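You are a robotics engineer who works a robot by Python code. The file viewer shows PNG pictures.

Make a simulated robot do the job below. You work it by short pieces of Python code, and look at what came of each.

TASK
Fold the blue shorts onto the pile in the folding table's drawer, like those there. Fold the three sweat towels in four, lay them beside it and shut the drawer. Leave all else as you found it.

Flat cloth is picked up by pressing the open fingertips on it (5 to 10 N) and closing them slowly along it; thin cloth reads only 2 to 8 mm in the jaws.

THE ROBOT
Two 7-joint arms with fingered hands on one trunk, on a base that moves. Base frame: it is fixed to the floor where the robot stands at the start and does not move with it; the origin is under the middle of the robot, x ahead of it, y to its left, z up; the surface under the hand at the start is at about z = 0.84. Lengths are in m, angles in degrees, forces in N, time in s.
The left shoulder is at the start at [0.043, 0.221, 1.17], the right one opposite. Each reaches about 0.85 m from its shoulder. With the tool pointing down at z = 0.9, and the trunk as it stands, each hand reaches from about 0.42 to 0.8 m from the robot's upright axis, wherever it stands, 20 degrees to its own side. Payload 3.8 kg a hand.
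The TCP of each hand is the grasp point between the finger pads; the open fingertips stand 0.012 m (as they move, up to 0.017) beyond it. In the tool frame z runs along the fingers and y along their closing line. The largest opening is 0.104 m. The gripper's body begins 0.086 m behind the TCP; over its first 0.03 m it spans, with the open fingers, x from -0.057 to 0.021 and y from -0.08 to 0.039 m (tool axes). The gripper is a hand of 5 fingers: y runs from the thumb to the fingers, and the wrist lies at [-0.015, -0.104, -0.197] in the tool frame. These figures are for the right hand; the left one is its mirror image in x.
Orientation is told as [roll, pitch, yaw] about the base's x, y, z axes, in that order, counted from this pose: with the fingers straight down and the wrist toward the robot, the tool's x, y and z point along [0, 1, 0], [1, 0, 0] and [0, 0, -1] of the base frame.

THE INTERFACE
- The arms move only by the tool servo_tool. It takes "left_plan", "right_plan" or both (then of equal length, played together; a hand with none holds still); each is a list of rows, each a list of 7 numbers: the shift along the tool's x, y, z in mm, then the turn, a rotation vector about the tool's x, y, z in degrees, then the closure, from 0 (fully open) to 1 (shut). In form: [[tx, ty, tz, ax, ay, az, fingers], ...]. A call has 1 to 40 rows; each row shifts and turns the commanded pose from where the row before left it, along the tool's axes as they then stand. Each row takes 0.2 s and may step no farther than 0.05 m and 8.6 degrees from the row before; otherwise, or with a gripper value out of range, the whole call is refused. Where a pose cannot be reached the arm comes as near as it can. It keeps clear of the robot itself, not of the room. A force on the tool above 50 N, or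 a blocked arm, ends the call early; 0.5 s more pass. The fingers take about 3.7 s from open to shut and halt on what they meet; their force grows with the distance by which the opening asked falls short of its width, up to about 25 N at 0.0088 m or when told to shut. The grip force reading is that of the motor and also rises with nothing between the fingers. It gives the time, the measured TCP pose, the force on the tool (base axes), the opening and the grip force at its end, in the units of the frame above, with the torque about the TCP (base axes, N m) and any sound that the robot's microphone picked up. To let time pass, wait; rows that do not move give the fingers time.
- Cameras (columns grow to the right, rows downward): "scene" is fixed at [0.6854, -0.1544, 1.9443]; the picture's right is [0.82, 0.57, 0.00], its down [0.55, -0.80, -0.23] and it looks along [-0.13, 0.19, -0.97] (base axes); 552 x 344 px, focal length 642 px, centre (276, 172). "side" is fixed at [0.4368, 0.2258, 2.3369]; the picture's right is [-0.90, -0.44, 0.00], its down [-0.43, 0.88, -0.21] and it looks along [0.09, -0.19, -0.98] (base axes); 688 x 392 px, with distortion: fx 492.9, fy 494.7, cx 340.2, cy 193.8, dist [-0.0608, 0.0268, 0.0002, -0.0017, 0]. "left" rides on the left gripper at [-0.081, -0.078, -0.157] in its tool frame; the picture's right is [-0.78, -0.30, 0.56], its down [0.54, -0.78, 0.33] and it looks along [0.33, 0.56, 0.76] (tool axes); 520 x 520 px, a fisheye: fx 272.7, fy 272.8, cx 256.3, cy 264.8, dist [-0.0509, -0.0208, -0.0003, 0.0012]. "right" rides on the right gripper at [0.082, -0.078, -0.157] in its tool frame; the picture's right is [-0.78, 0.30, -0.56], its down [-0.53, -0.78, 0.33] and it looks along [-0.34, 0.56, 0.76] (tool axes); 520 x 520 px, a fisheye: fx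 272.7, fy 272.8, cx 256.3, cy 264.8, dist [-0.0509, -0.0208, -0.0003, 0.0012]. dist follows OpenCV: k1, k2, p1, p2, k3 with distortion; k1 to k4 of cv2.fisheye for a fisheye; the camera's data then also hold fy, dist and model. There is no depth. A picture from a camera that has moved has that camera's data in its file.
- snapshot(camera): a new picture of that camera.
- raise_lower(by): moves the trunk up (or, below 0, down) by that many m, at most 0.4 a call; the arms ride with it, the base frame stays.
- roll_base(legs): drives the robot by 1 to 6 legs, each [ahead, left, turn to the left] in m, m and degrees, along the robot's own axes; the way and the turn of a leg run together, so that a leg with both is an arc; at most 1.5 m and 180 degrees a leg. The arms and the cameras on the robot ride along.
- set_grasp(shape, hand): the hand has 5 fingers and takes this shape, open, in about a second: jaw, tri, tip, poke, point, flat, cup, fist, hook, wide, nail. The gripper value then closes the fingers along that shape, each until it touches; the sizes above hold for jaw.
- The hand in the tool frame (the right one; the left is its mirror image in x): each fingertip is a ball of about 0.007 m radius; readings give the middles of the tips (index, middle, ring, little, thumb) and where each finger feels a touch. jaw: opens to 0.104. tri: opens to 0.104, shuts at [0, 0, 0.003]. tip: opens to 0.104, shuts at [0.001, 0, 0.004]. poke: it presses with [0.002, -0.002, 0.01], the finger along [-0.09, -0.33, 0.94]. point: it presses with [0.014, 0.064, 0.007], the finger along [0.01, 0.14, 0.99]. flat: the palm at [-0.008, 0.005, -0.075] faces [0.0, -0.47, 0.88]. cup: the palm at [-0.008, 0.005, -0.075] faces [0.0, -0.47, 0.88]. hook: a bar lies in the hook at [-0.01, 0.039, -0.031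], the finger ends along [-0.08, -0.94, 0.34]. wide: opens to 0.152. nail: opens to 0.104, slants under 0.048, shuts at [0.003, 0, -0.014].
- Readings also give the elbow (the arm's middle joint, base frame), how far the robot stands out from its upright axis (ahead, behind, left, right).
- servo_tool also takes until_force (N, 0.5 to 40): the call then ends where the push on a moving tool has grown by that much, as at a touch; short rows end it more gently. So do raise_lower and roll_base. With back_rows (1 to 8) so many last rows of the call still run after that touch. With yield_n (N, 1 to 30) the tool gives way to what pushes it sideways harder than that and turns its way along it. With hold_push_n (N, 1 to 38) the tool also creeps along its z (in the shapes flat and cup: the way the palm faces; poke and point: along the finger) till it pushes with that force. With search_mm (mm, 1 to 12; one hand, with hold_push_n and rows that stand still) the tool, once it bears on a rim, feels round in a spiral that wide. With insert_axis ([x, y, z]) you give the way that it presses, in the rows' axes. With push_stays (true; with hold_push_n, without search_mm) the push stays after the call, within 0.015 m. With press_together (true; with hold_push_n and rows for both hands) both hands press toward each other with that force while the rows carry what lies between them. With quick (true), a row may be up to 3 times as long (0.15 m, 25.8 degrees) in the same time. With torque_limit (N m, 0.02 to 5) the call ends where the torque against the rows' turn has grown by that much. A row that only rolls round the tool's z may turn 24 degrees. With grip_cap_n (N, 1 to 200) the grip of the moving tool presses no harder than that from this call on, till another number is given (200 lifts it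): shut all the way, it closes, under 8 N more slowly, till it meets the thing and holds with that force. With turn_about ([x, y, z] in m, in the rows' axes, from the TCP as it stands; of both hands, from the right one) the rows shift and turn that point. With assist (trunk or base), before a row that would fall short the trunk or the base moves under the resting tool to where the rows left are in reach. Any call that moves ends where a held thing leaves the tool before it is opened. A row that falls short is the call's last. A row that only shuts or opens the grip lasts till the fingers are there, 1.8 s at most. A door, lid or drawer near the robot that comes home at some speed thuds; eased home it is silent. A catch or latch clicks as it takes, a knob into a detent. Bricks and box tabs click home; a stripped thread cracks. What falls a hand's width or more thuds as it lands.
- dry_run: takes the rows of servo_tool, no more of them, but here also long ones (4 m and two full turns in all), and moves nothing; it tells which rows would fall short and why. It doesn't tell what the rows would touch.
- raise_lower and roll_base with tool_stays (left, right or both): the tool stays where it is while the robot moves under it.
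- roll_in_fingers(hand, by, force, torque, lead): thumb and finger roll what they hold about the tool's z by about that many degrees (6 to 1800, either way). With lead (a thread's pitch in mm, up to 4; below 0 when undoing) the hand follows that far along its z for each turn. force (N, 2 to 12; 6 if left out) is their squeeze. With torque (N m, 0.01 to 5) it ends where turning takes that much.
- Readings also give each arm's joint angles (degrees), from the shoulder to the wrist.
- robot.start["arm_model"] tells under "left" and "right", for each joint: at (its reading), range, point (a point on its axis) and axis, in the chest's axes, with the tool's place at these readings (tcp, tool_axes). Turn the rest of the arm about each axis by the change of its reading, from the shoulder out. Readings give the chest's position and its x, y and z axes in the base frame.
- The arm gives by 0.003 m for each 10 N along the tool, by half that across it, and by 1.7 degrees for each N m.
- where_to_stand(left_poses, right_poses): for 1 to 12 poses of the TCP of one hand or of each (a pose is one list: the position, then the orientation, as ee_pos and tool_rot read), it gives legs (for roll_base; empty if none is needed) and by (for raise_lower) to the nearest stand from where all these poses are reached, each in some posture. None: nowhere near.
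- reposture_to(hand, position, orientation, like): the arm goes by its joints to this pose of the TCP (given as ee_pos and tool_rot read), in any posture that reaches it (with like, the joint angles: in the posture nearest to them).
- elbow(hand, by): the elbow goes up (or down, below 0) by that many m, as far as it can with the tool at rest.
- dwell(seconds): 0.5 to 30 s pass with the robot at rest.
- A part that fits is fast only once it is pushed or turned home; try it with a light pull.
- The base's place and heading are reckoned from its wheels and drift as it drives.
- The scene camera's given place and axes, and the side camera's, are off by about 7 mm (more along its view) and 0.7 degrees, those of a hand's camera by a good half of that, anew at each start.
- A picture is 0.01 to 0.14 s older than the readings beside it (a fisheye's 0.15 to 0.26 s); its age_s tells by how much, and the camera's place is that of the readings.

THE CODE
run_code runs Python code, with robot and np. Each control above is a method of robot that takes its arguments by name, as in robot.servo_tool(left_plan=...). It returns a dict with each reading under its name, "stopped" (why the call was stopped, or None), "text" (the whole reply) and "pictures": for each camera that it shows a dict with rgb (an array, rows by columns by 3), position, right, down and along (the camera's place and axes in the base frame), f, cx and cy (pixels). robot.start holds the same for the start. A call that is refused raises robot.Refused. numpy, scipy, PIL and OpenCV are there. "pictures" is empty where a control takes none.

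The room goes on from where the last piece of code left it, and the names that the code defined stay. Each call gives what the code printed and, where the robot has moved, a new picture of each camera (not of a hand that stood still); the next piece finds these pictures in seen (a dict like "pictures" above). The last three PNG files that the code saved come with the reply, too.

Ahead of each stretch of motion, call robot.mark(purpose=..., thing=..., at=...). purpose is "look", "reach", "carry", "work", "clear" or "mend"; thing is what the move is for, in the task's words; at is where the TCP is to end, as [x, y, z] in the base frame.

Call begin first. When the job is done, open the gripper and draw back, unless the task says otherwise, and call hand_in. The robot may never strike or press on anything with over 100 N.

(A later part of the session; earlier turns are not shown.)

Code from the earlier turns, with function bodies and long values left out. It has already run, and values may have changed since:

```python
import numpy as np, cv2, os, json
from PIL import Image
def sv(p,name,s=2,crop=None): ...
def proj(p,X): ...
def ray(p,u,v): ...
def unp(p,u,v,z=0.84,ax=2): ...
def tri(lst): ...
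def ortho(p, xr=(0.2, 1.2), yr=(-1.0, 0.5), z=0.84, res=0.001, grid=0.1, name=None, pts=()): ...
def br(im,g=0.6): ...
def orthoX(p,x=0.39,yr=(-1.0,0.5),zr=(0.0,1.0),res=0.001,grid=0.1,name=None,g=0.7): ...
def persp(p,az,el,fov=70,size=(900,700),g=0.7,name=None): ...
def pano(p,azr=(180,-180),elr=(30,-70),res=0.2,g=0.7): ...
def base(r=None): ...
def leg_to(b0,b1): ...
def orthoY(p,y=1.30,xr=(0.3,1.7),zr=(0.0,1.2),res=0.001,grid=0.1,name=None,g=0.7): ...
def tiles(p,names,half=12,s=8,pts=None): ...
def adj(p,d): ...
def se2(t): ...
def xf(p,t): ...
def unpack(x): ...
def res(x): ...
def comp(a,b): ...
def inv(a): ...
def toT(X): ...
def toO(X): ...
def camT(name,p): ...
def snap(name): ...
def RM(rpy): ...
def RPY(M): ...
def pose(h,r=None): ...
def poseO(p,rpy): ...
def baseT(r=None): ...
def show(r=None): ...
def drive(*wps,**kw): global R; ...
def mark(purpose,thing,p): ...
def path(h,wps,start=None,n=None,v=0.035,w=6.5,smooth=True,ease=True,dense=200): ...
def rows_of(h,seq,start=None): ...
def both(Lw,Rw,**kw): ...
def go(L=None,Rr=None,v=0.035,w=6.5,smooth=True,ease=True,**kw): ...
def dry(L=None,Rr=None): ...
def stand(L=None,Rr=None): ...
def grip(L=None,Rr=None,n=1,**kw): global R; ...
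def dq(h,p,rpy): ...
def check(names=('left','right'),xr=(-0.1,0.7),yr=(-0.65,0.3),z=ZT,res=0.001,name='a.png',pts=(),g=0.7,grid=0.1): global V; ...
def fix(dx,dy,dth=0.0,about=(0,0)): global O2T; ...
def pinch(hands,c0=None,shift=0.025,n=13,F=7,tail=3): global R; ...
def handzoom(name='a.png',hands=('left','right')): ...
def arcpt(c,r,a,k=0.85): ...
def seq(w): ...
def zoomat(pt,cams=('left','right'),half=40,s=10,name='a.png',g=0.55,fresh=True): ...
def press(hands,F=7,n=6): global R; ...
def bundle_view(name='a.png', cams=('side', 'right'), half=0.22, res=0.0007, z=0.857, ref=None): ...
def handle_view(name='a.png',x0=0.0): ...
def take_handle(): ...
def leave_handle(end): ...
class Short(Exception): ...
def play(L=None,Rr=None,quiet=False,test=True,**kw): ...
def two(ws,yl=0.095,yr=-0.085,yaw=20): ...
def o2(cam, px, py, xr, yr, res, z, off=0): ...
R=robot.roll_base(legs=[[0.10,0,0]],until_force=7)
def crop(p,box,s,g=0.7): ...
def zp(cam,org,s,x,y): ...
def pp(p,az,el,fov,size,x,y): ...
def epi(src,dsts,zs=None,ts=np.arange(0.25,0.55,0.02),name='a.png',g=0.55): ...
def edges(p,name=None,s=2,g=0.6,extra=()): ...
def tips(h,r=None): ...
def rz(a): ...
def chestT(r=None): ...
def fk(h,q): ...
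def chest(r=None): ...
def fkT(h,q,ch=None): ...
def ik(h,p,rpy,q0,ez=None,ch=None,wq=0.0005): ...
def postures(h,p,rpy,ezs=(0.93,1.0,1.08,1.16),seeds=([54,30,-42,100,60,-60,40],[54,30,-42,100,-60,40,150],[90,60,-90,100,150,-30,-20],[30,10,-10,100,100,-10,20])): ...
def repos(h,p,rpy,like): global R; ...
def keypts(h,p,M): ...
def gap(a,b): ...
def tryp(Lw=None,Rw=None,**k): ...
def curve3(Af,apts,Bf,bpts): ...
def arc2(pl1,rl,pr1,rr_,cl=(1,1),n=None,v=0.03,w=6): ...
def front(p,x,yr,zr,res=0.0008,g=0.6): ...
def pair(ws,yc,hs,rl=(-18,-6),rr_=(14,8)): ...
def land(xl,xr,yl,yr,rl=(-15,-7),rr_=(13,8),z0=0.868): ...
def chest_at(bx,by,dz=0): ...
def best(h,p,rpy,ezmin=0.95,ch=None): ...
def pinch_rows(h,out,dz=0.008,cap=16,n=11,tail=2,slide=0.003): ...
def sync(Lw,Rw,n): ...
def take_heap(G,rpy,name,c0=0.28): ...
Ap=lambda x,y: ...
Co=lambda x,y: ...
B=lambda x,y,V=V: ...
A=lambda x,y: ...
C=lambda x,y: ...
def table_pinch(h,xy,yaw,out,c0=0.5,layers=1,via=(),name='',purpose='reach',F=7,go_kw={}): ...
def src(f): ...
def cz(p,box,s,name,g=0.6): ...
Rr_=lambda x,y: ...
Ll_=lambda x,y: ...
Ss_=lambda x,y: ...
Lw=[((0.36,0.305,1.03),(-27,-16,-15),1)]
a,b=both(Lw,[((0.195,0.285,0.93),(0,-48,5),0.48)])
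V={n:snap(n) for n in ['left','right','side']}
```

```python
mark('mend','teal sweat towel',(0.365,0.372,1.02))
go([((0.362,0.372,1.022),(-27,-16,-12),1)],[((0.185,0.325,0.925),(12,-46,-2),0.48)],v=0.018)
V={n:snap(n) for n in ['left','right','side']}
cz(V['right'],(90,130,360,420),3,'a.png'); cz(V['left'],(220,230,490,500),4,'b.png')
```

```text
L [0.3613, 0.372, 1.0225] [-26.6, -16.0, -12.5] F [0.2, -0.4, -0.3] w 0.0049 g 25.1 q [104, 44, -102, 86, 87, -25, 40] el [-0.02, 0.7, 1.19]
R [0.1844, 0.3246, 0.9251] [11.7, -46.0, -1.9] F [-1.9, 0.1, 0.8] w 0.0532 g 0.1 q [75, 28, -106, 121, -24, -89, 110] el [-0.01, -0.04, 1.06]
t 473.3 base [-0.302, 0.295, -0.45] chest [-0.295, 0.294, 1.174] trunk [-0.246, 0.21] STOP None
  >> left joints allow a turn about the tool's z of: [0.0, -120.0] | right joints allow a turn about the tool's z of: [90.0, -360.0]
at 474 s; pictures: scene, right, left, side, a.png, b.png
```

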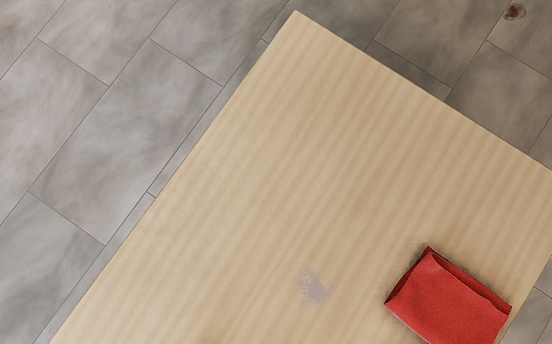

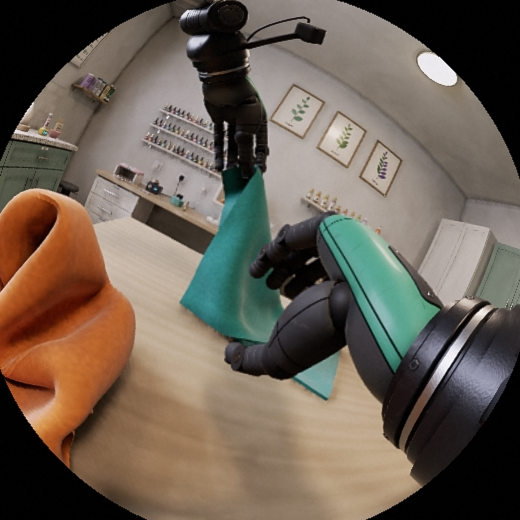

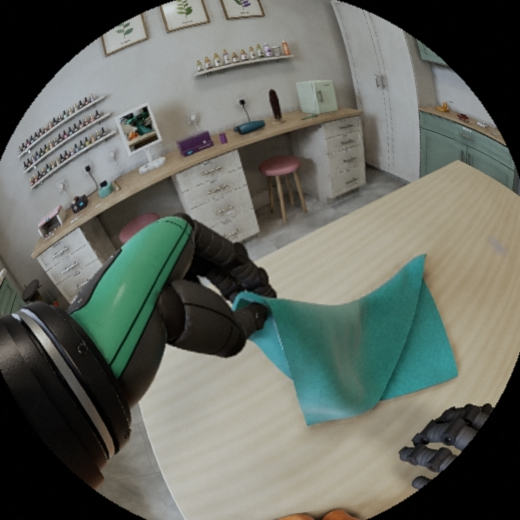

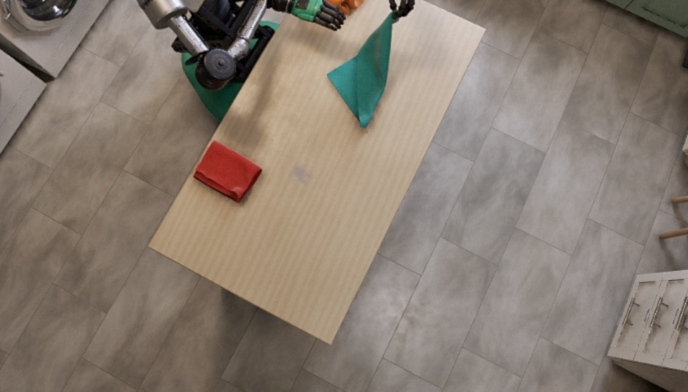

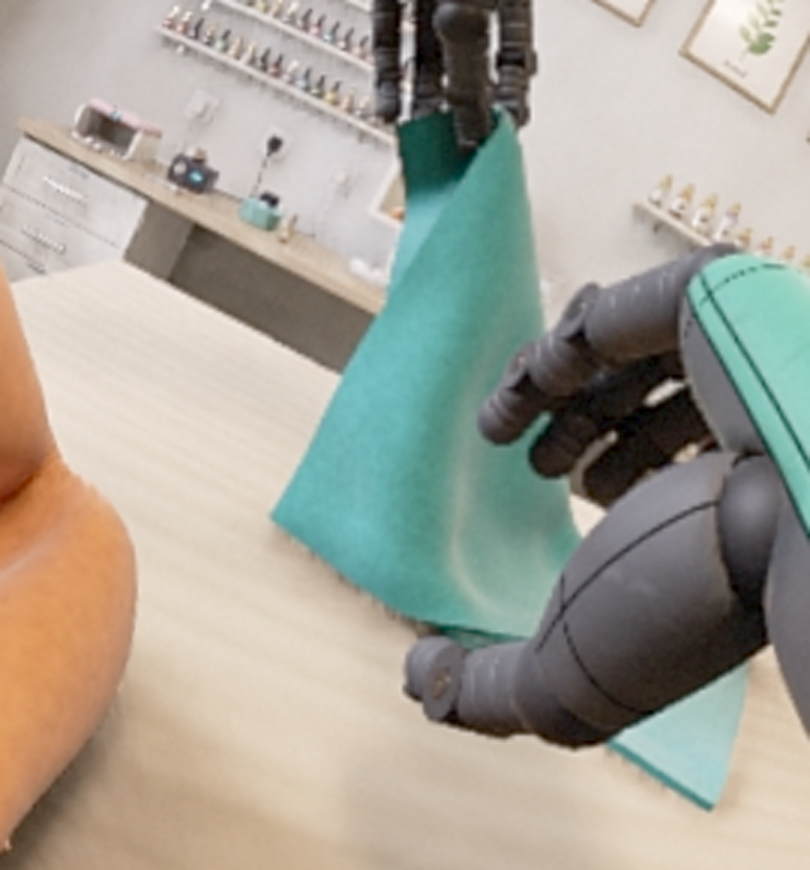

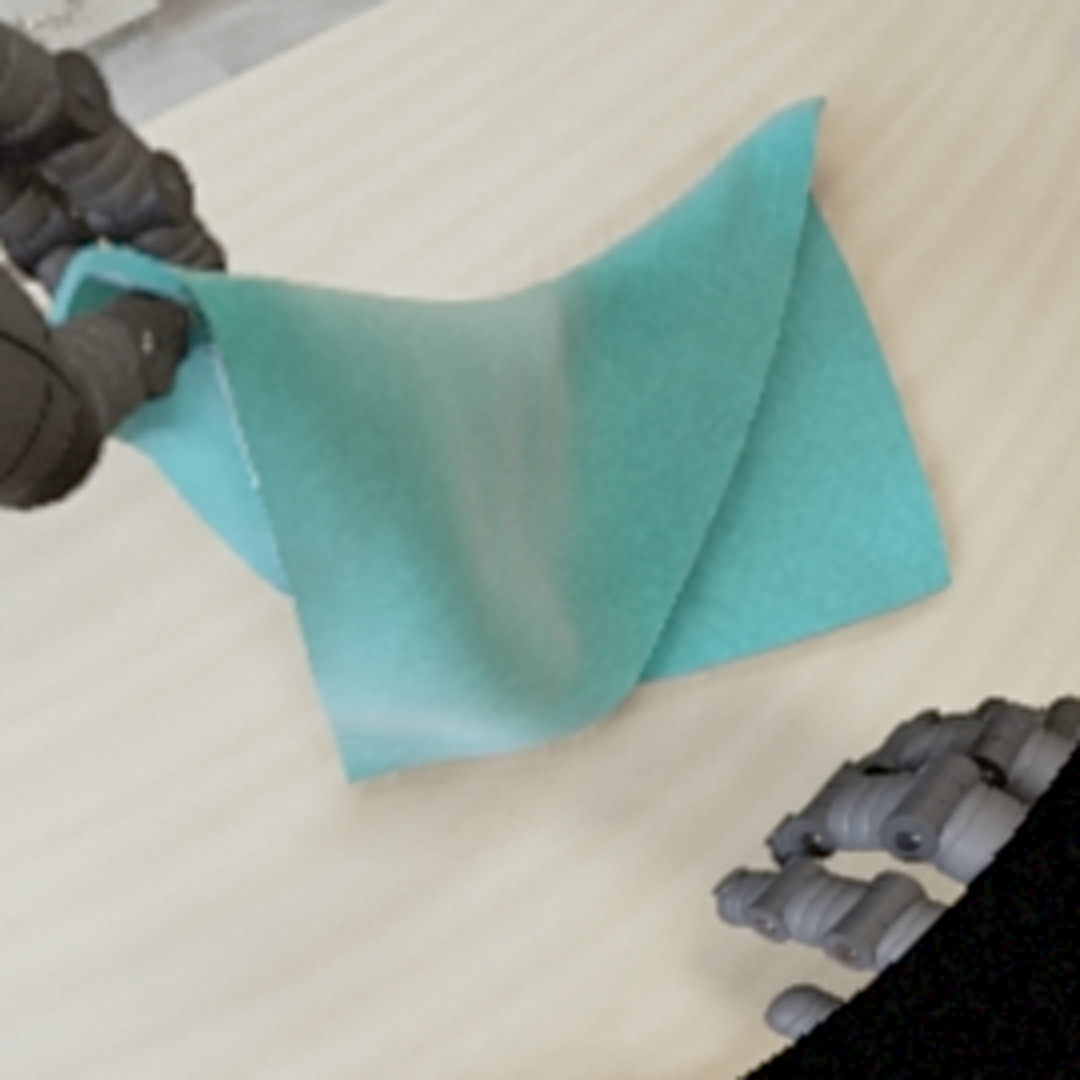

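```python
Rr_=lambda x,y: zp(V['right'],(90,130),3,x,y); Ll_=lambda x,y: zp(V['left'],(220,230),4,x,y)
print('W',tri([Rr_(272,518),Ll_(350,780)]))
print('low',tri([Rr_(712,808),Ll_(950,582)]))
print('short'); curve3(Rr_,[(290,485),(315,440),(345,375),(385,305),(430,235),(470,165)],Ll_,[(350,780),(320,690),(295,597),(255,480),(215,340)])
print('long'); curve3(Rr_,[(300,542),(340,572),(390,605),(430,622),(480,630)],Ll_,[(350,780),(450,760),(550,742),(610,715),(640,680),(700,560)])
```

```text
W (array([0.31426596, 0.37215669, 0.84993165]), [0.7464190924403689, 0.7821315940170089])
low (array([0.22822356, 0.17977229, 0.84759122]), [0.8136841459069946, 0.6816885447965105])
short
(290, 485) [349. 778.] [0.311 0.372 0.868] [0. 0.]
(315, 440) [338. 745.] [0.316 0.371 0.888] [0. 0.]
(345, 375) [332. 725.] [0.314 0.372 0.917] [0. 0.]
(385, 305) [314. 668.] [0.319 0.371 0.947] [0. 0.]
(430, 235) [287. 574.] [0.328 0.368 0.979] [0. 0.]
(470, 165) [255. 480.] [0.333 0.368 1.011] [0. 0.]
long
(300, 542) [394. 771.] [0.309 0.359 0.848] [0.1 0.1]
(340, 572) [465. 757.] [0.3   0.34  0.848] [0.1 0.1]
(390, 605) [545. 743.] [0.288 0.318 0.85 ] [0.1 0.1]
(430, 622) [599. 720.] [0.283 0.302 0.853] [0.1 0.1]
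(480, 630) [645. 669.] [0.286 0.283 0.856] [0. 0.]
at 474 s; pictures: none, as the robot has not moved
```

```python
print(R['right_fingertips'])
Lw=[((0.41,0.39,0.988),(-28,-18,-16),1),((0.44,0.413,0.935),(-30,-20,-20),1),((0.452,0.425,0.892),(-31,-20,-22),1)]
Rw=[((0.205,0.32,0.935),(9,-36,-9),0.48),((0.235,0.315,0.94),(4,-22,-19),0.48),((0.262,0.315,0.93),(0,-8,-28),0.48)]
a,b=sync(Lw,Rw,10); print(gap(a,b))
print(robot.dry_run(left_plan=rows_of('left',a),right_plan=rows_of('right',b))['text'][:900])
print(dq('right',(0.32,0.32,0.858),(0,0,-35)))
```

```text
[[0.0066, 0.034, 0.0043], [-0.0112, 0.0339, 0.0047], [-0.0279, 0.0345, 0.0001], [-0.0422, 0.0371, -0.0115], [-0.0002, -0.0348, 0.0029]]
([0.21, 0.21, 0.2, 0.19, 0.19, 0.19, 0.18, 0.16, 0.15, 0.14], [0.21, 0.22, 0.22, 0.22, 0.23, 0.23, 0.23, 0.23, 0.22, 0.22])
left hand would fall short: row 9, 10 (row 9: the arm is stretched; short by 0.005 m and 0.0 degrees; the last pose is in reach with the trunk moved by -0.1 m; with assist the robot looks for a place from which the rows are in reach)
left fingertips at the last pose, as now bent (base frame): [[0.535, -0.619, 0.896], [0.522, -0.632, 0.887], [0.519, -0.648, 0.88], [0.51, -0.664, 0.883], [0.536, -0.632, 0.892]]
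right fingertips at the last pose, as now bent (base frame): [[0.699, -0.517, 0.931], [0.707, -0.502, 0.931], [0.717, -0.488, 0.935], [0.723, -0.475, 0.947], [0.761, -0.547, 0.923]]
every row is in reach
at 474 s; pictures: scene, side
```

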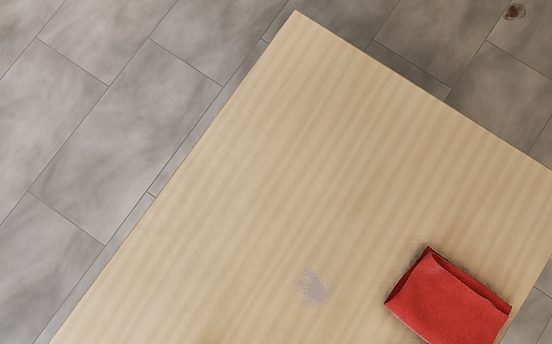

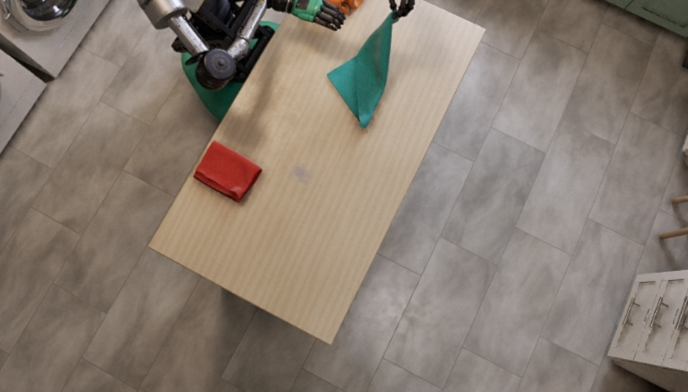

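```python
Lw=[((0.408,0.39,0.988),(-28,-19,-16),1),((0.436,0.412,0.935),(-30,-22,-19),1),((0.446,0.423,0.892),(-30,-23,-20),1)]
Rw=[((0.203,0.318,0.932),(9,-35,1),0.48),((0.228,0.308,0.935),(4,-22,5),0.48),((0.25,0.30,0.925),(0,-10,9),0.48)]
a,b=sync(Lw,Rw,11); print(gap(a,b))
mark('mend','teal sweat towel',(0.446,0.423,0.892))
play(a,b)
V={n:snap(n) for n in ['left','right','side']}
check(('left','right'),xr=(0.15,0.55),yr=(0.05,0.5),z=0.847,res=0.0005,grid=0.05)
```

```text
([0.21, 0.21, 0.2, 0.2, 0.19, 0.19, 0.19, 0.19, 0.19, 0.18, 0.18], [0.21, 0.22, 0.22, 0.22, 0.23, 0.23, 0.23, 0.23, 0.23, 0.23, 0.23])
L [0.4453, 0.4237, 0.8913] [-30.3, -22.7, -19.6] F [0.0, -0.1, -0.2] w 0.0049 g 25.0 q [73, 21, -62, 31, 127, -40, -45] el [0.01, 0.59, 1.07]
R [0.2505, 0.3006, 0.9257] [0.3, -10.0, 8.8] F [-0.4, -0.1, 0.3] w 0.0532 g 0.1 q [89, 29, -92, 105, 36, -70, 77] el [0.01, -0.05, 1.13]
t 476.3 base [-0.302, 0.295, -0.45] chest [-0.295, 0.294, 1.173] trunk [-0.246, 0.21] STOP None
  >> left joints allow a turn about the tool's z of: [0.0, -10.0] | right joints allow a turn about the tool's z of: [130.0, -170.0]
at 476 s; pictures: scene, right, left, side, a.png
```

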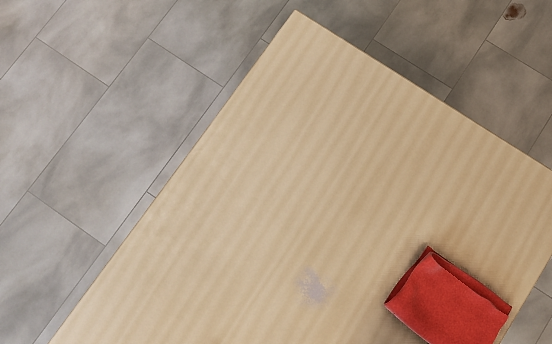

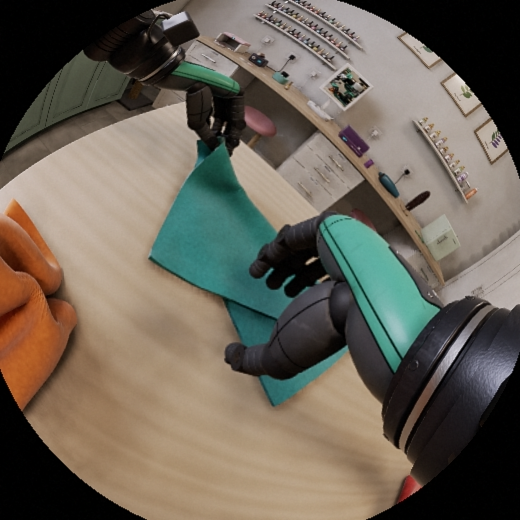

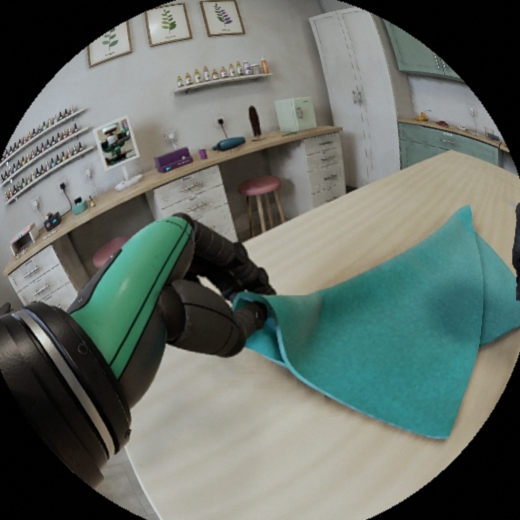

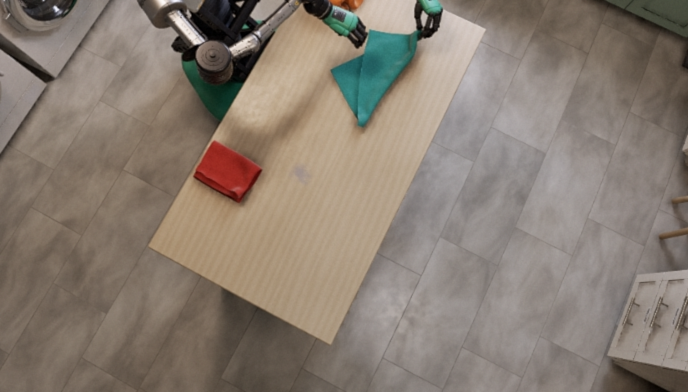

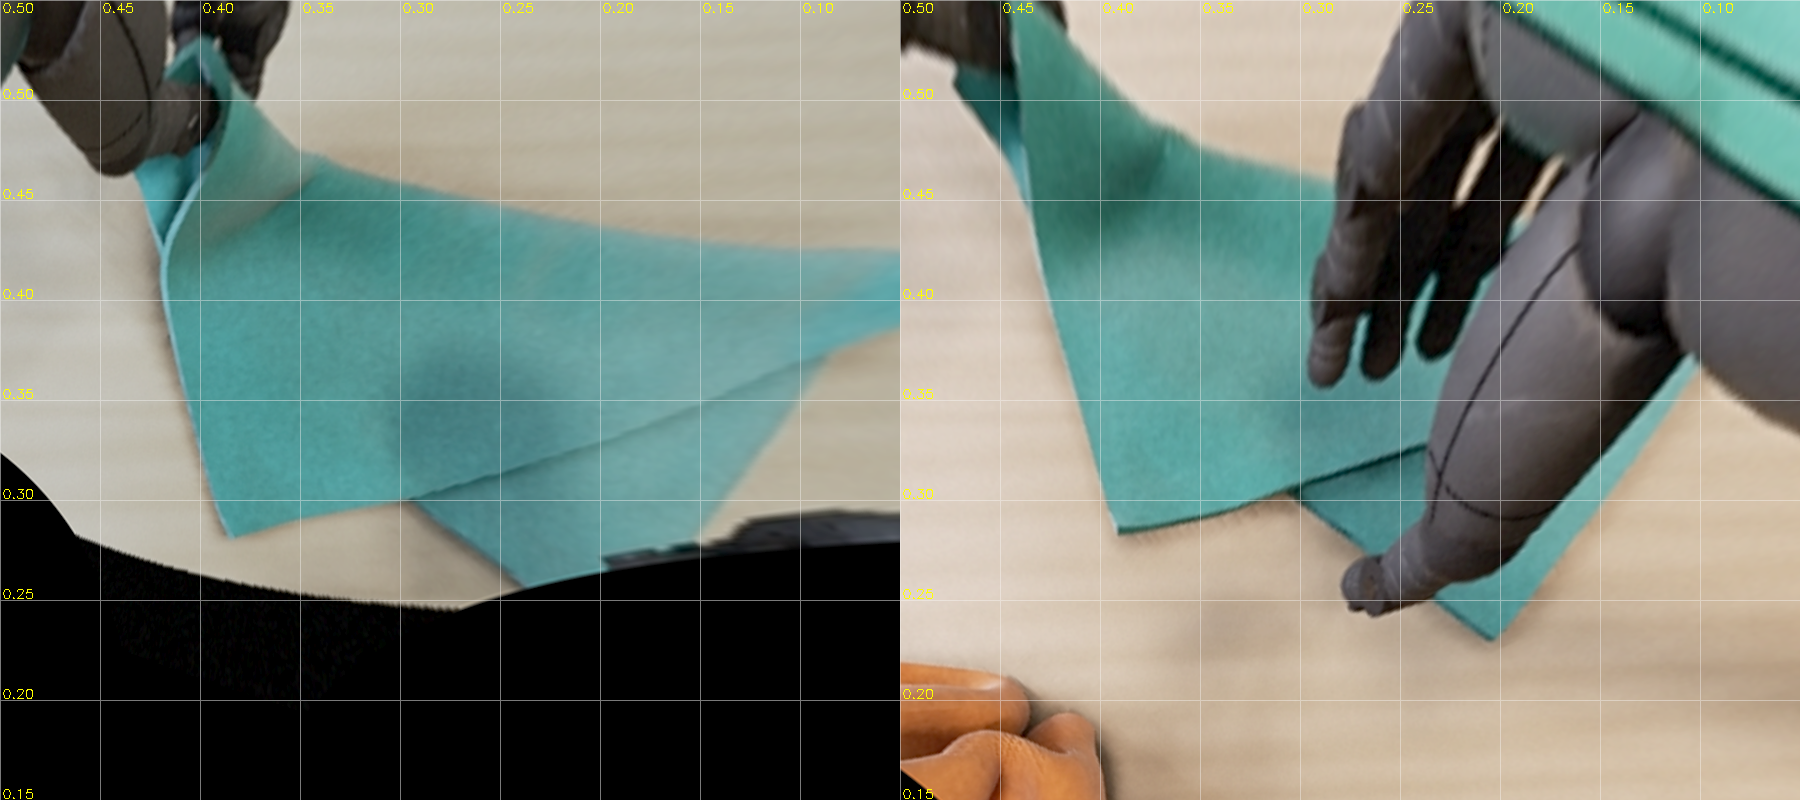

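```python
h='right'; c0=0.58; hs=0.0075+(1-c0)*0.052; th=-np.degrees(np.arcsin(0.0045/(2*hs))); G=np.array([0.308,0.371,0.8605]); yaw=4
mark('mend','teal sweat towel',G)
W=[(G+[-0.008,-0.01,0.035],(0,th,yaw),c0),(G+[0,0,0.002],(0,th,yaw),c0)]
b=path(h,W,v=0.025); print(gap([pose('left')]*len(b),b))
play(None,b,quiet=True)
press([h],F=7,n=4); print(R['right_fingertips'],[k for k in R if 'touch' in k]); print(R['text'][-600:])
V={n:snap(n) for n in ['left','right']}
zoomat((0.308,0.371,0.85),cams=(V['left'],V['right']),half=70,s=6)
```

```text
([0.17, 0.15, 0.14, 0.13, 0.12, 0.11, 0.11], [0.22, 0.2, 0.18, 0.17, 0.16, 0.15, 0.15])
L [0.4451, 0.4236, 0.8914] [-30.2, -22.7, -19.5] F [0.4, 0.1, -0.2] w 0.0049 g 25.0 q [73, 21, -62, 30, 127, -40, -46] el [0.01, 0.59, 1.07]
R [0.3088, 0.3713, 0.8581] [0.2, -4.3, 3.9] F [-0.5, -0.3, 7.0] w 0.0433 g 0.1 q [84, 7, -94, 71, 40, -64, 74] el [0.03, 0.07, 1.1]
t 479.3 base [-0.302, 0.295, -0.45] chest [-0.295, 0.294, 1.174] trunk [-0.246, 0.21] STOP None
  >> left_mean force: [-0.32, -0.07, -0.18] | right_mean force: [0.4, 0.23, 3.56] | right_touch: [-, -, -, -, [0.0031, -0.0328, 0.0121]] | right joints allow a turn about the tool's z of: [50.0, -90.0]
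[[0.0059, 0.0284, 0.0039], [-0.0115, 0.0284, 0.0032], [-0.028, 0.0293, -0.0001], [-0.0427, 0.0323, -0.0117], [0.0003, -0.0286, 0.0029]] ['right_touch']
 0.0039], [-0.0115, 0.0284, 0.0032], [-0.028, 0.0293, -0.0001], [-0.0427, 0.0323, -0.0117], [0.0003, -0.0286, 0.0029]]
right_touch: [-, -, -, -, [0.0031, -0.0328, 0.0121]]
right_joint angles: [84.1, 6.7, -93.7, 71.0, 39.9, -64.4, 73.8]
right_elbow: [0.9751, -0.291, 1.1031]
right joints allow a turn about the tool's z of: [50.0, -90.0]
trunk travel left (down, up): [-0.246, 0.21]
robot x, y, heading: [1.2953, -0.5351, 176.9]
stands out: [0.8, 0.36, 0.37, 0.34]
chest position: [1.2893, -0.5332, 1.1737]
chest axes: [[-0.9919, 0.0503, -0.1168], [-0.0507, -0.9987, 0.0001], [-0.1167, 0.006, 0.9932]]
at 479 s; pictures: scene, right, side, a.png
```

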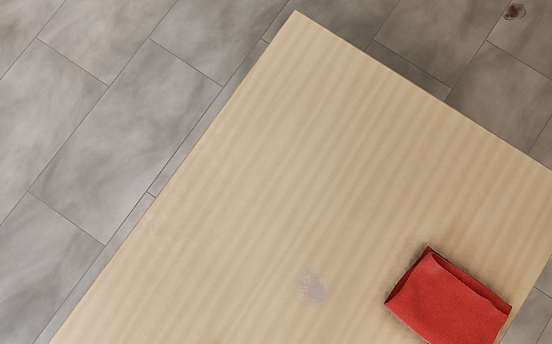

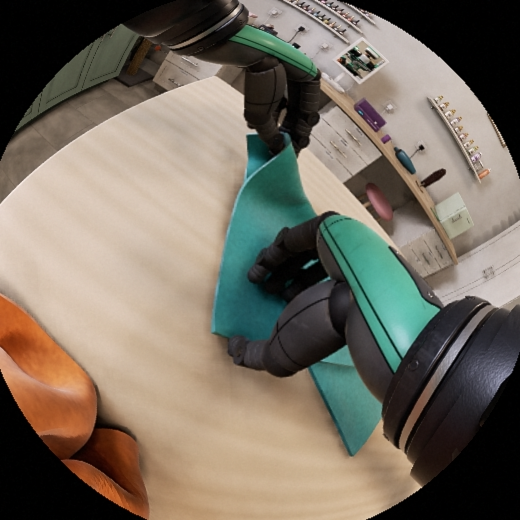

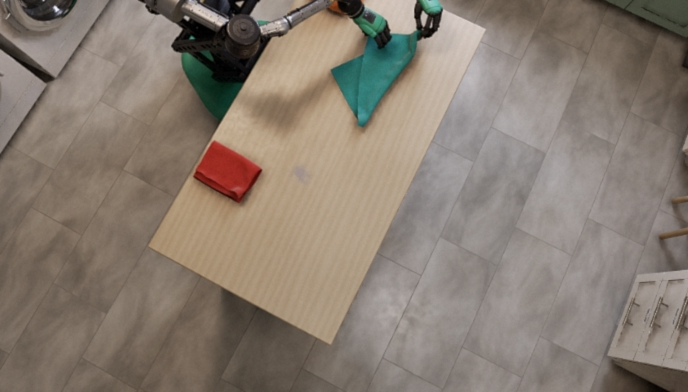

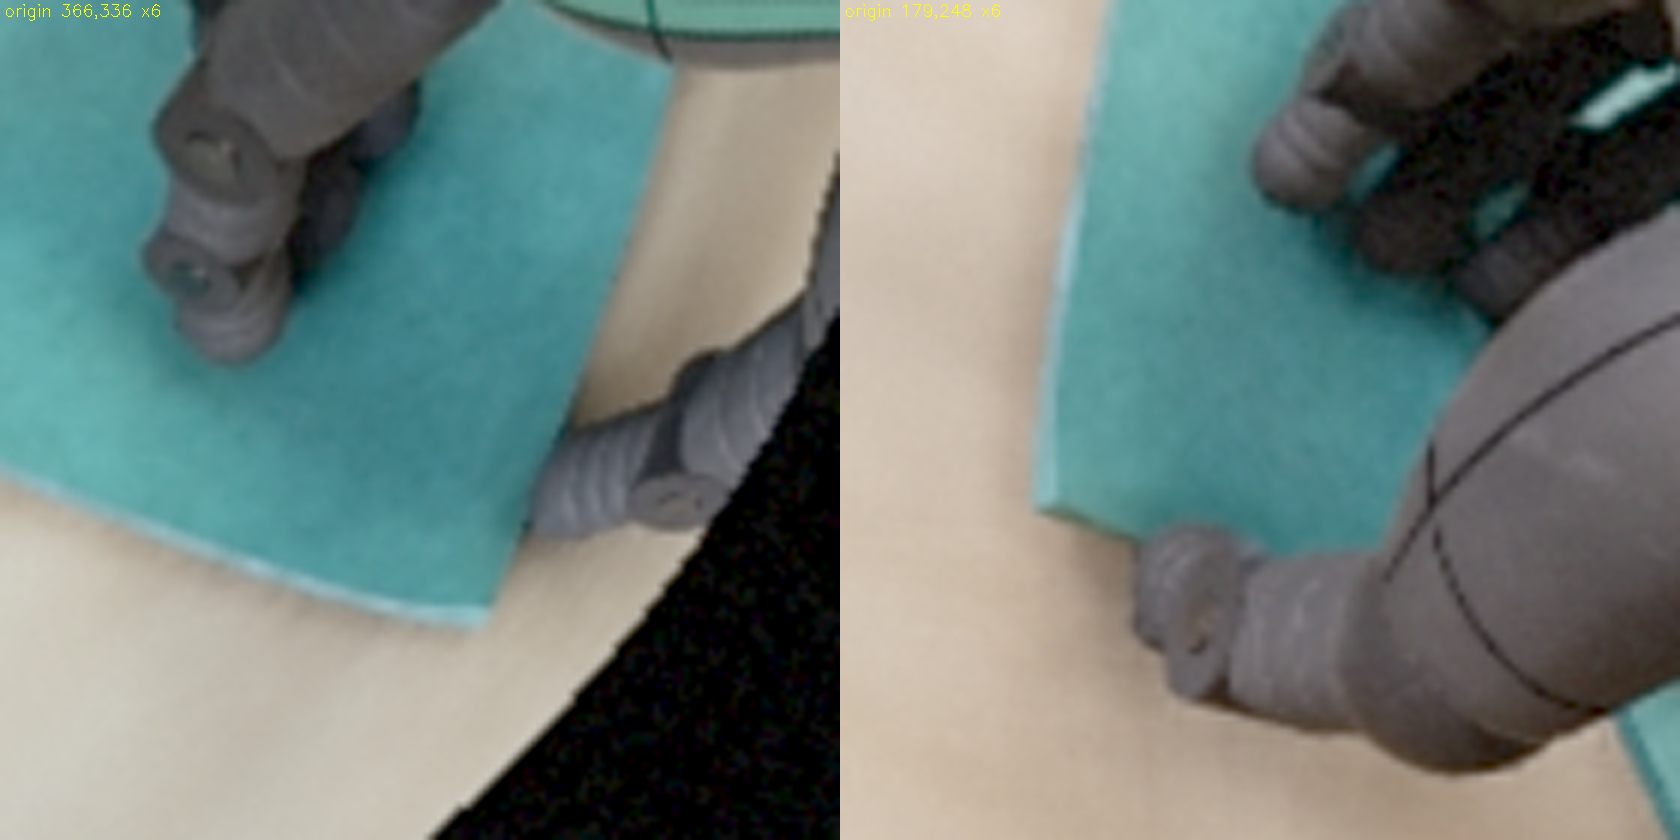

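```python
s=pinch_rows('right',-1,dz=0.003,cap=6,slide=0.008)
play(None,s,hold_push_n=7,test=False); print(R['right_fingertips'])
V={n:snap(n) for n in ['left','right']}
zoomat(pose('right')[0],cams=(V['left'],V['right']),half=50,s=8)
```

```text
L [0.445, 0.4235, 0.8917] [-30.2, -22.8, -19.5] F [0.2, -0.2, -0.2] w 0.0049 g 25.0 q [73, 21, -62, 30, 127, -40, -45] el [0.01, 0.59, 1.07]
R [0.3191, 0.3714, 0.8563] [0.1, -6.6, 3.8] F [-0.3, -1.2, 8.0] w 0.0087 g 24.9 q [84, 6, -94, 69, 37, -63, 75] el [0.03, 0.07, 1.1]
t 482.4 base [-0.302, 0.295, -0.45] chest [-0.296, 0.293, 1.174] trunk [-0.246, 0.21] STOP None
  >> left_mean force: [-0.19, 0.27, -0.24] | right_mean force: [0.51, 1.08, 7.46] | right joints allow a turn about the tool's z of: [50.0, -90.0]
[[0.0066, 0.012, 0.0037], [-0.0106, 0.0117, 0.0025], [-0.028, 0.0078, 0.0], [-0.0422, 0.009, -0.0117], [0.0021, -0.0038, 0.0002]]
at 482 s; pictures: scene, right, side, a.png
```

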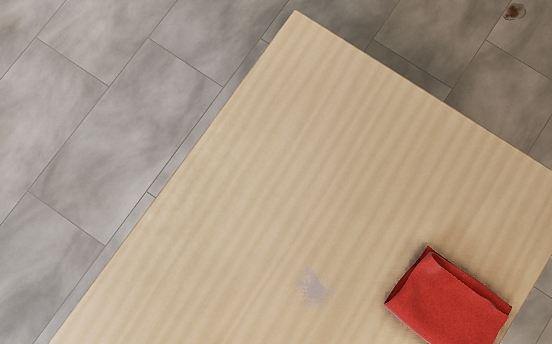

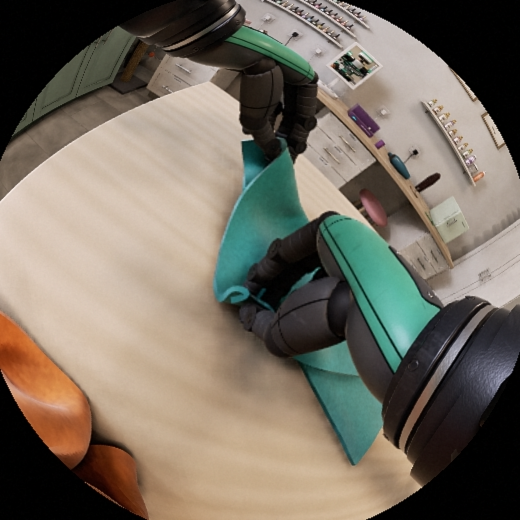

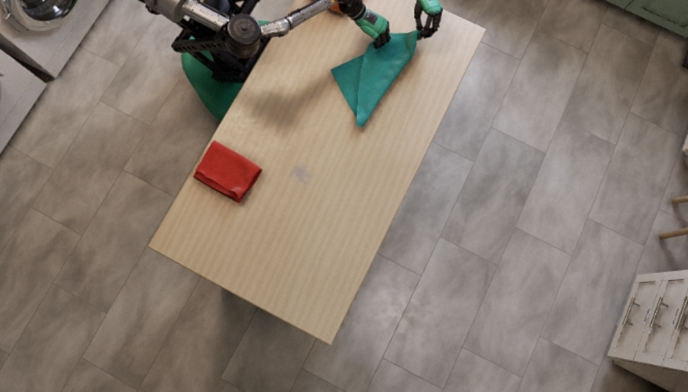

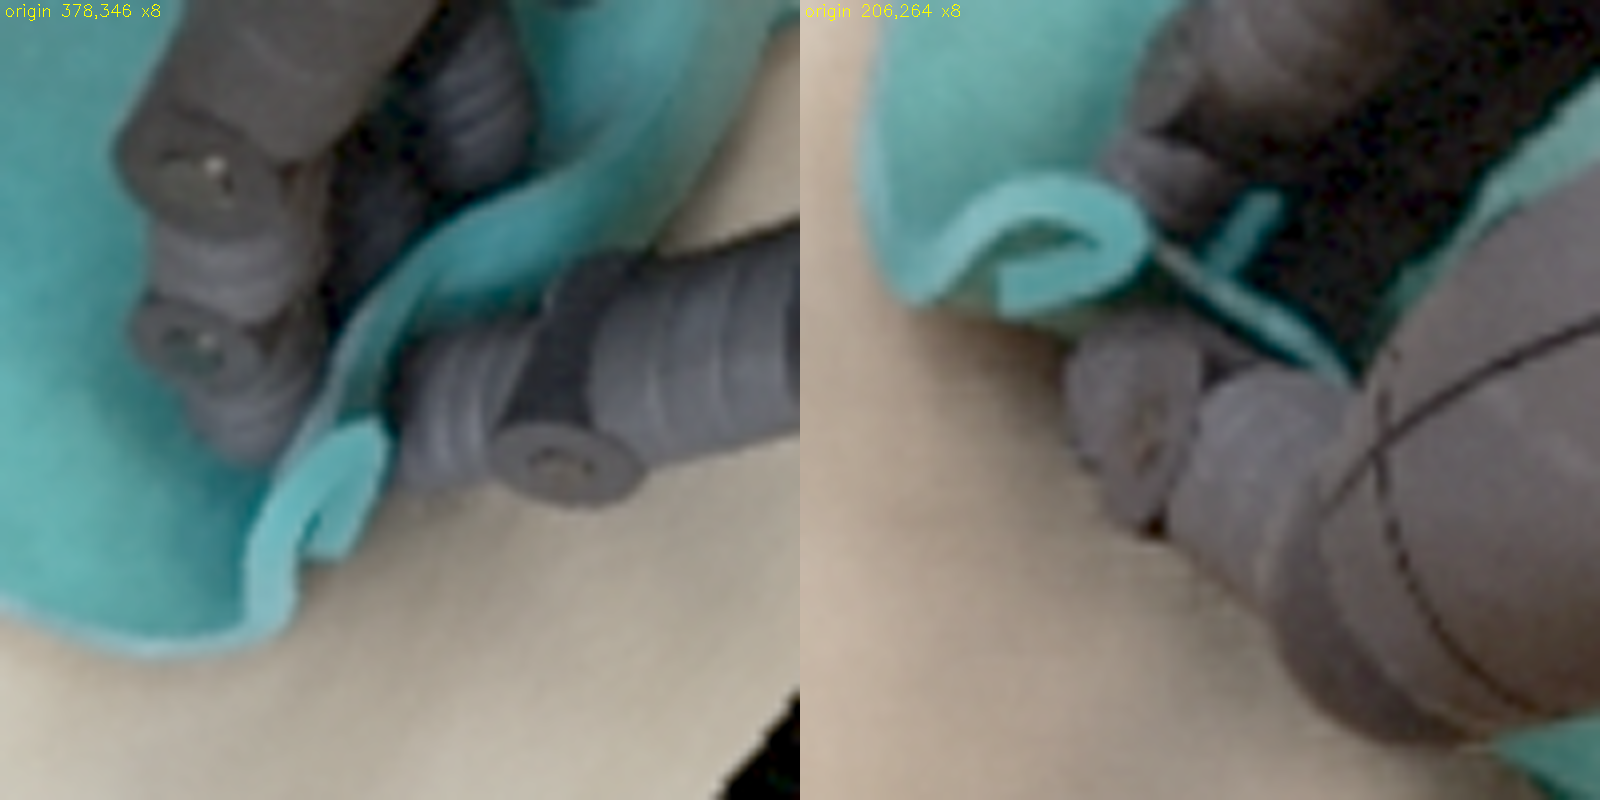

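```python
Lw=[((0.438,0.424,0.915),(-30,-22,-19),1),((0.405,0.43,0.99),(-28,-20,-15),1),((0.345,0.42,1.10),(-25,-20,-9),1),((0.29,0.385,1.21),(-22,-20,-5),1),((0.28,0.378,1.25),(-22,-20,-5),1)]
Rw=[((0.319,0.366,0.882),(3,-8,4),1),((0.31,0.325,0.975),(15,-12,4),1),((0.298,0.275,1.095),(28,-16,4),1),((0.285,0.225,1.21),(38,-20,4),1),((0.28,0.215,1.25),(40,-20,4),1)]
a,b=sync(Lw,Rw,22); print(gap(a,b))
print(robot.dry_run(left_plan=rows_of('left',a),right_plan=rows_of('right',b))['text'][:500])
mark('work','teal sweat towel',(0.28,0.215,1.25))
play(a,b)
V={n:snap(n) for n in ['left','right','side']}
im=np.hstack([persp(V['left'],-20,-55,fov=100,size=(900,900)),persp(V['right'],20,-55,fov=100,size=(900,900))]); Image.fromarray(im).save('a.png')
```

```text
([0.1, 0.11, 0.11, 0.11, 0.11, 0.11, 0.11, 0.12, 0.13, 0.14, 0.15, 0.15, 0.15, 0.16, 0.16, 0.16, 0.16, 0.16, 0.16, 0.16, 0.16, 0.16], [0.14, 0.14, 0.14, 0.14, 0.14, 0.14, 0.14, 0.14, 0.14, 0.14, 0.15, 0.15, 0.15, 0.16, 0.16, 0.16, 0.16, 0.16, 0.16, 0.16, 0.16, 0.16])
every row is in reach
left fingertips at the last pose, as now bent (base frame): [[0.704, -0.581, 1.253], [0.697, -0.599, 1.247], [0.7, -0.615, 1.241], [0.696, -0.634, 1.247], [0.71, -0.593, 1.25]]
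right fingertips at the last pose, as now bent (base frame): [[0.705, -0.437, 1.252], [0.701, -0.423, 1.242], [0.702, -0.408, 1.232], [0.7, -0.39, 1.233], [0.72, -0.431, 1.246]]
L [0.2802, 0.3785, 1.2496] [-22.1, -20.3, -5.1] F [0.2, -0.2, -0.6] w 0.0049 g 24.7 q [128, 50, -93, 102, 82, -54, 60] el [-0.07, 0.72, 1.28]
R [0.2826, 0.2162, 1.2464] [39.9, -19.6, 3.8] F [-1.6, 1.1, 0.0] w 0.0038 g 24.9 q [100, 52, -64, 101, 81, -51, 57] el [-0.06, -0.14, 1.19]
t 487.1 base [-0.302, 0.295, -0.45] chest [-0.295, 0.294, 1.173] trunk [-0.246, 0.21] STOP None
  >> left joints allow a turn about the tool's z of: [130.0, -130.0] | right joints allow a turn about the tool's z of: [130.0, -120.0]
at 487 s; pictures: scene, right, left, side, a.png
```

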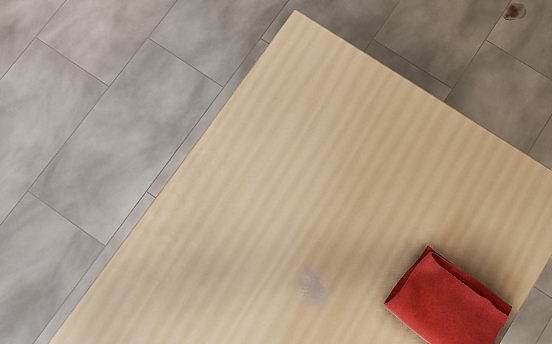

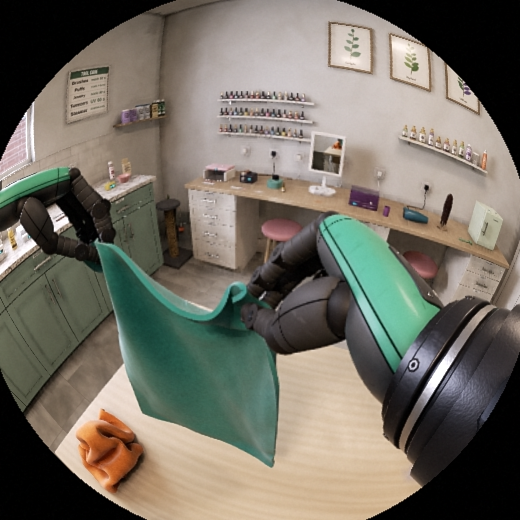

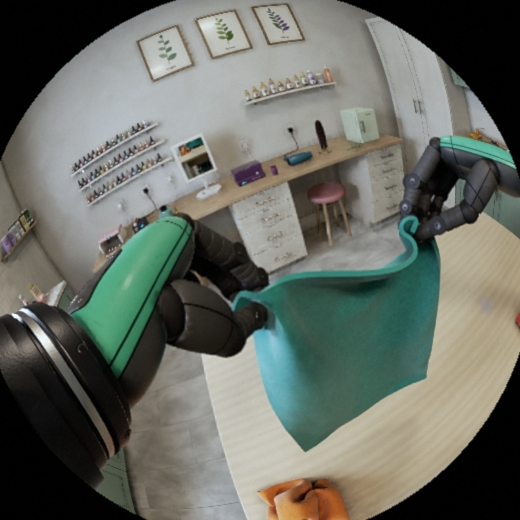

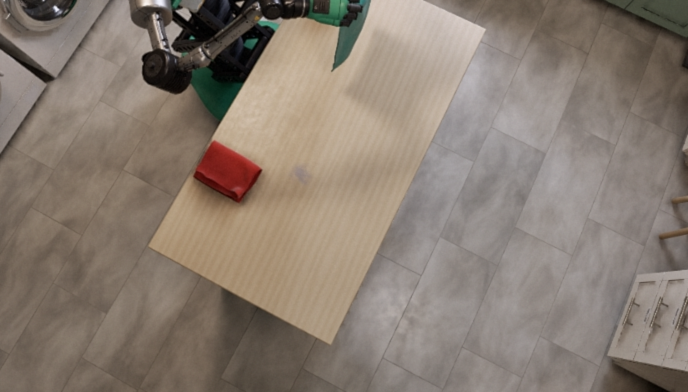

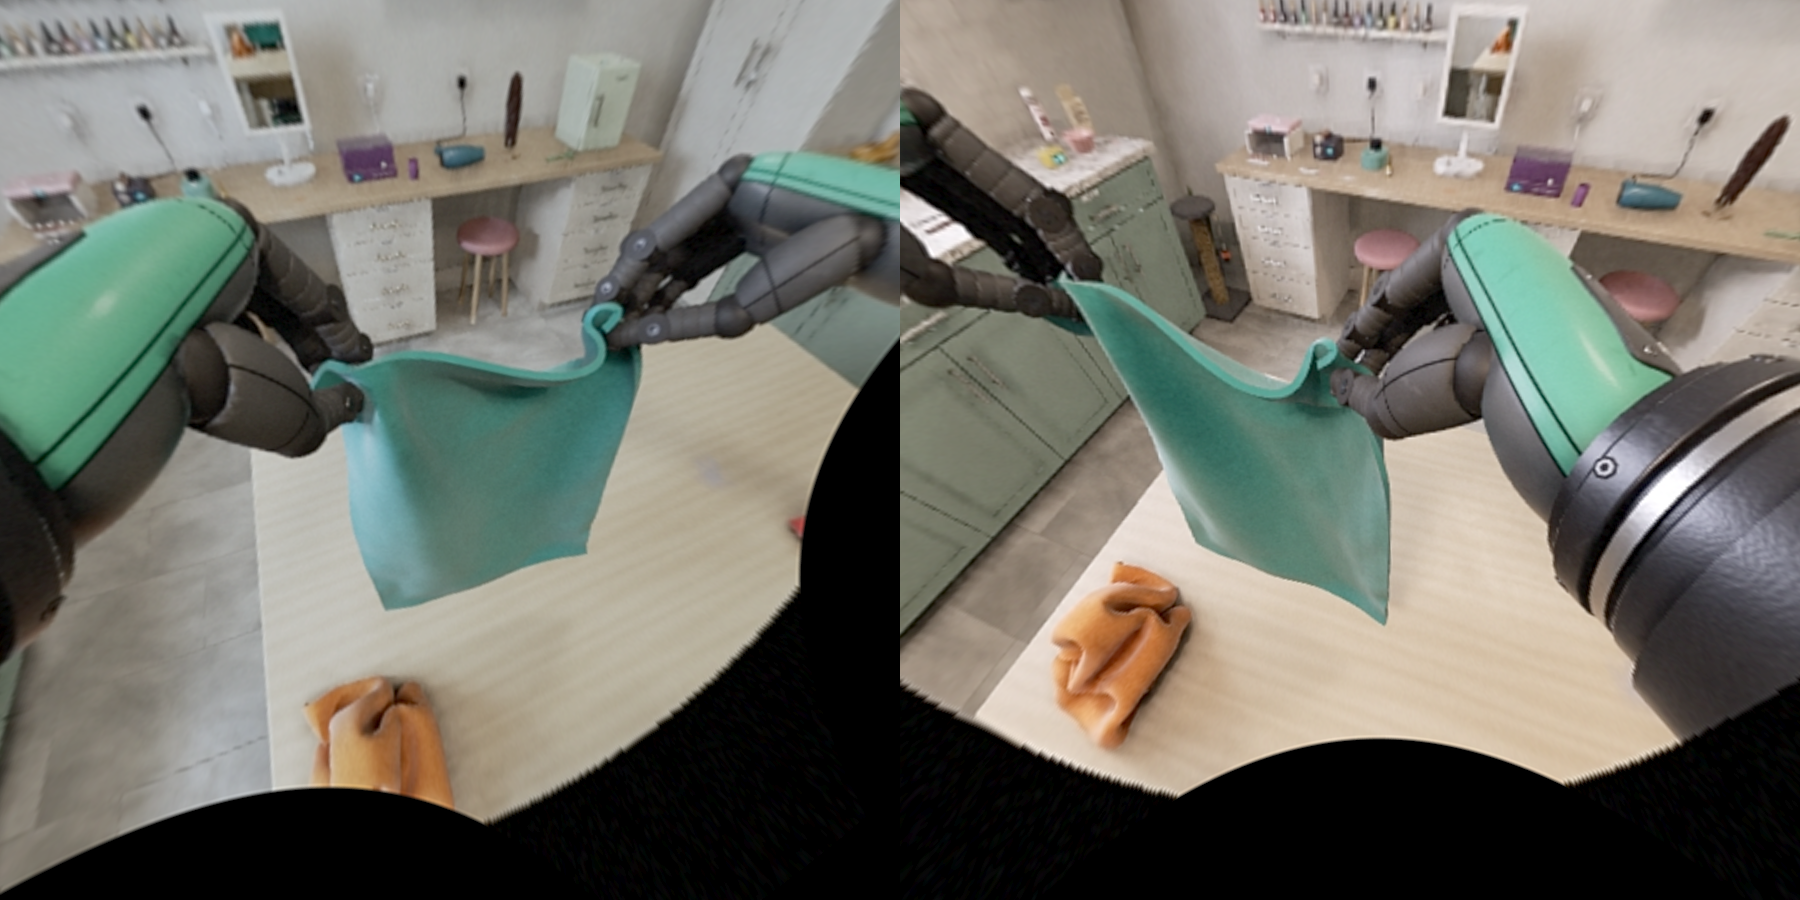

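```python
Ll_=lambda x,y: pp(V['left'],-20,-55,100,(900,900),x,y); Rr_=lambda x,y: pp(V['right'],20,-55,100,(900,900),x-900,y)
print('BL',tri([Ll_(386,609),Rr_(1197,542)])); print('BR',tri([Ll_(588,553),Rr_(1387,625)]))
print('top'); curve3(Ll_,[(370,368),(420,355),(470,362),(520,376),(560,378),(592,360),(590,325),(604,308)],Rr_,[(1060,282),(1100,286),(1150,315),(1200,355),(1250,385),(1285,392),(1308,375),(1315,350),(1328,342)])
print('right edge'); curve3(Ll_,[(638,360),(633,400),(615,460),(600,505)],Rr_,[(1365,400),(1381,440),(1389,490),(1390,550),(1387,625)])
print('left edge'); curve3(Rr_,[(1090,330),(1120,380),(1150,435),(1172,485)],Ll_,[(325,385),(345,430),(350,480),(355,540),(386,609)])
zoomat(pose('right')[0],cams=(V['left'],V['right']),half=40,s=10)
```

```text
BL (array([0.25690569, 0.40725268, 0.93727296]), [2.1823175411684126, 1.9844313711295962])
BR (array([0.24059173, 0.15916383, 0.93877961]), [0.7035301112476806, 0.7992253199337238])
top
(370, 368) [1115.  295.] [0.292 0.362 1.258] [0. 0.]
(420, 355) [1113.  294.] [0.275 0.34  1.273] [0. 0.]
(470, 362) [1160.  323.] [0.274 0.316 1.263] [0. 0.]
(520, 376) [1216.  364.] [0.271 0.288 1.247] [0. 0.]
(560, 378) [1251.  385.] [0.266 0.265 1.243] [0.6 0.7]
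(592, 360) [1228.  372.] [0.251 0.263 1.267] [0.1 0.1]
(590, 325) [1150.  315.] [0.242 0.28  1.298] [0.1 0.1]
(604, 308) [1073.  283.] [0.229 0.29  1.316] [0. 0.]
right edge
(638, 360) [1375.  426.] [0.276 0.2   1.227] [0.1 0.1]
(633, 400) [1386.  474.] [0.272 0.19  1.191] [0. 0.]
(615, 460) [1390.  537.] [0.265 0.179 1.119] [0. 0.]
(600, 505) [1389.  581.] [0.256 0.171 1.043] [0.1 0.2]
left edge
(1090, 330) [342. 424.] [0.279 0.383 1.237] [0.  0.1]
(1120, 380) [349. 472.] [0.28  0.389 1.192] [0.1 0.1]
(1150, 435) [354. 525.] [0.281 0.401 1.122] [0.1 0.2]
(1172, 485) [368. 569.] [0.272 0.406 1.047] [0.1 0.1]
at 487 s; pictures: a.png
```

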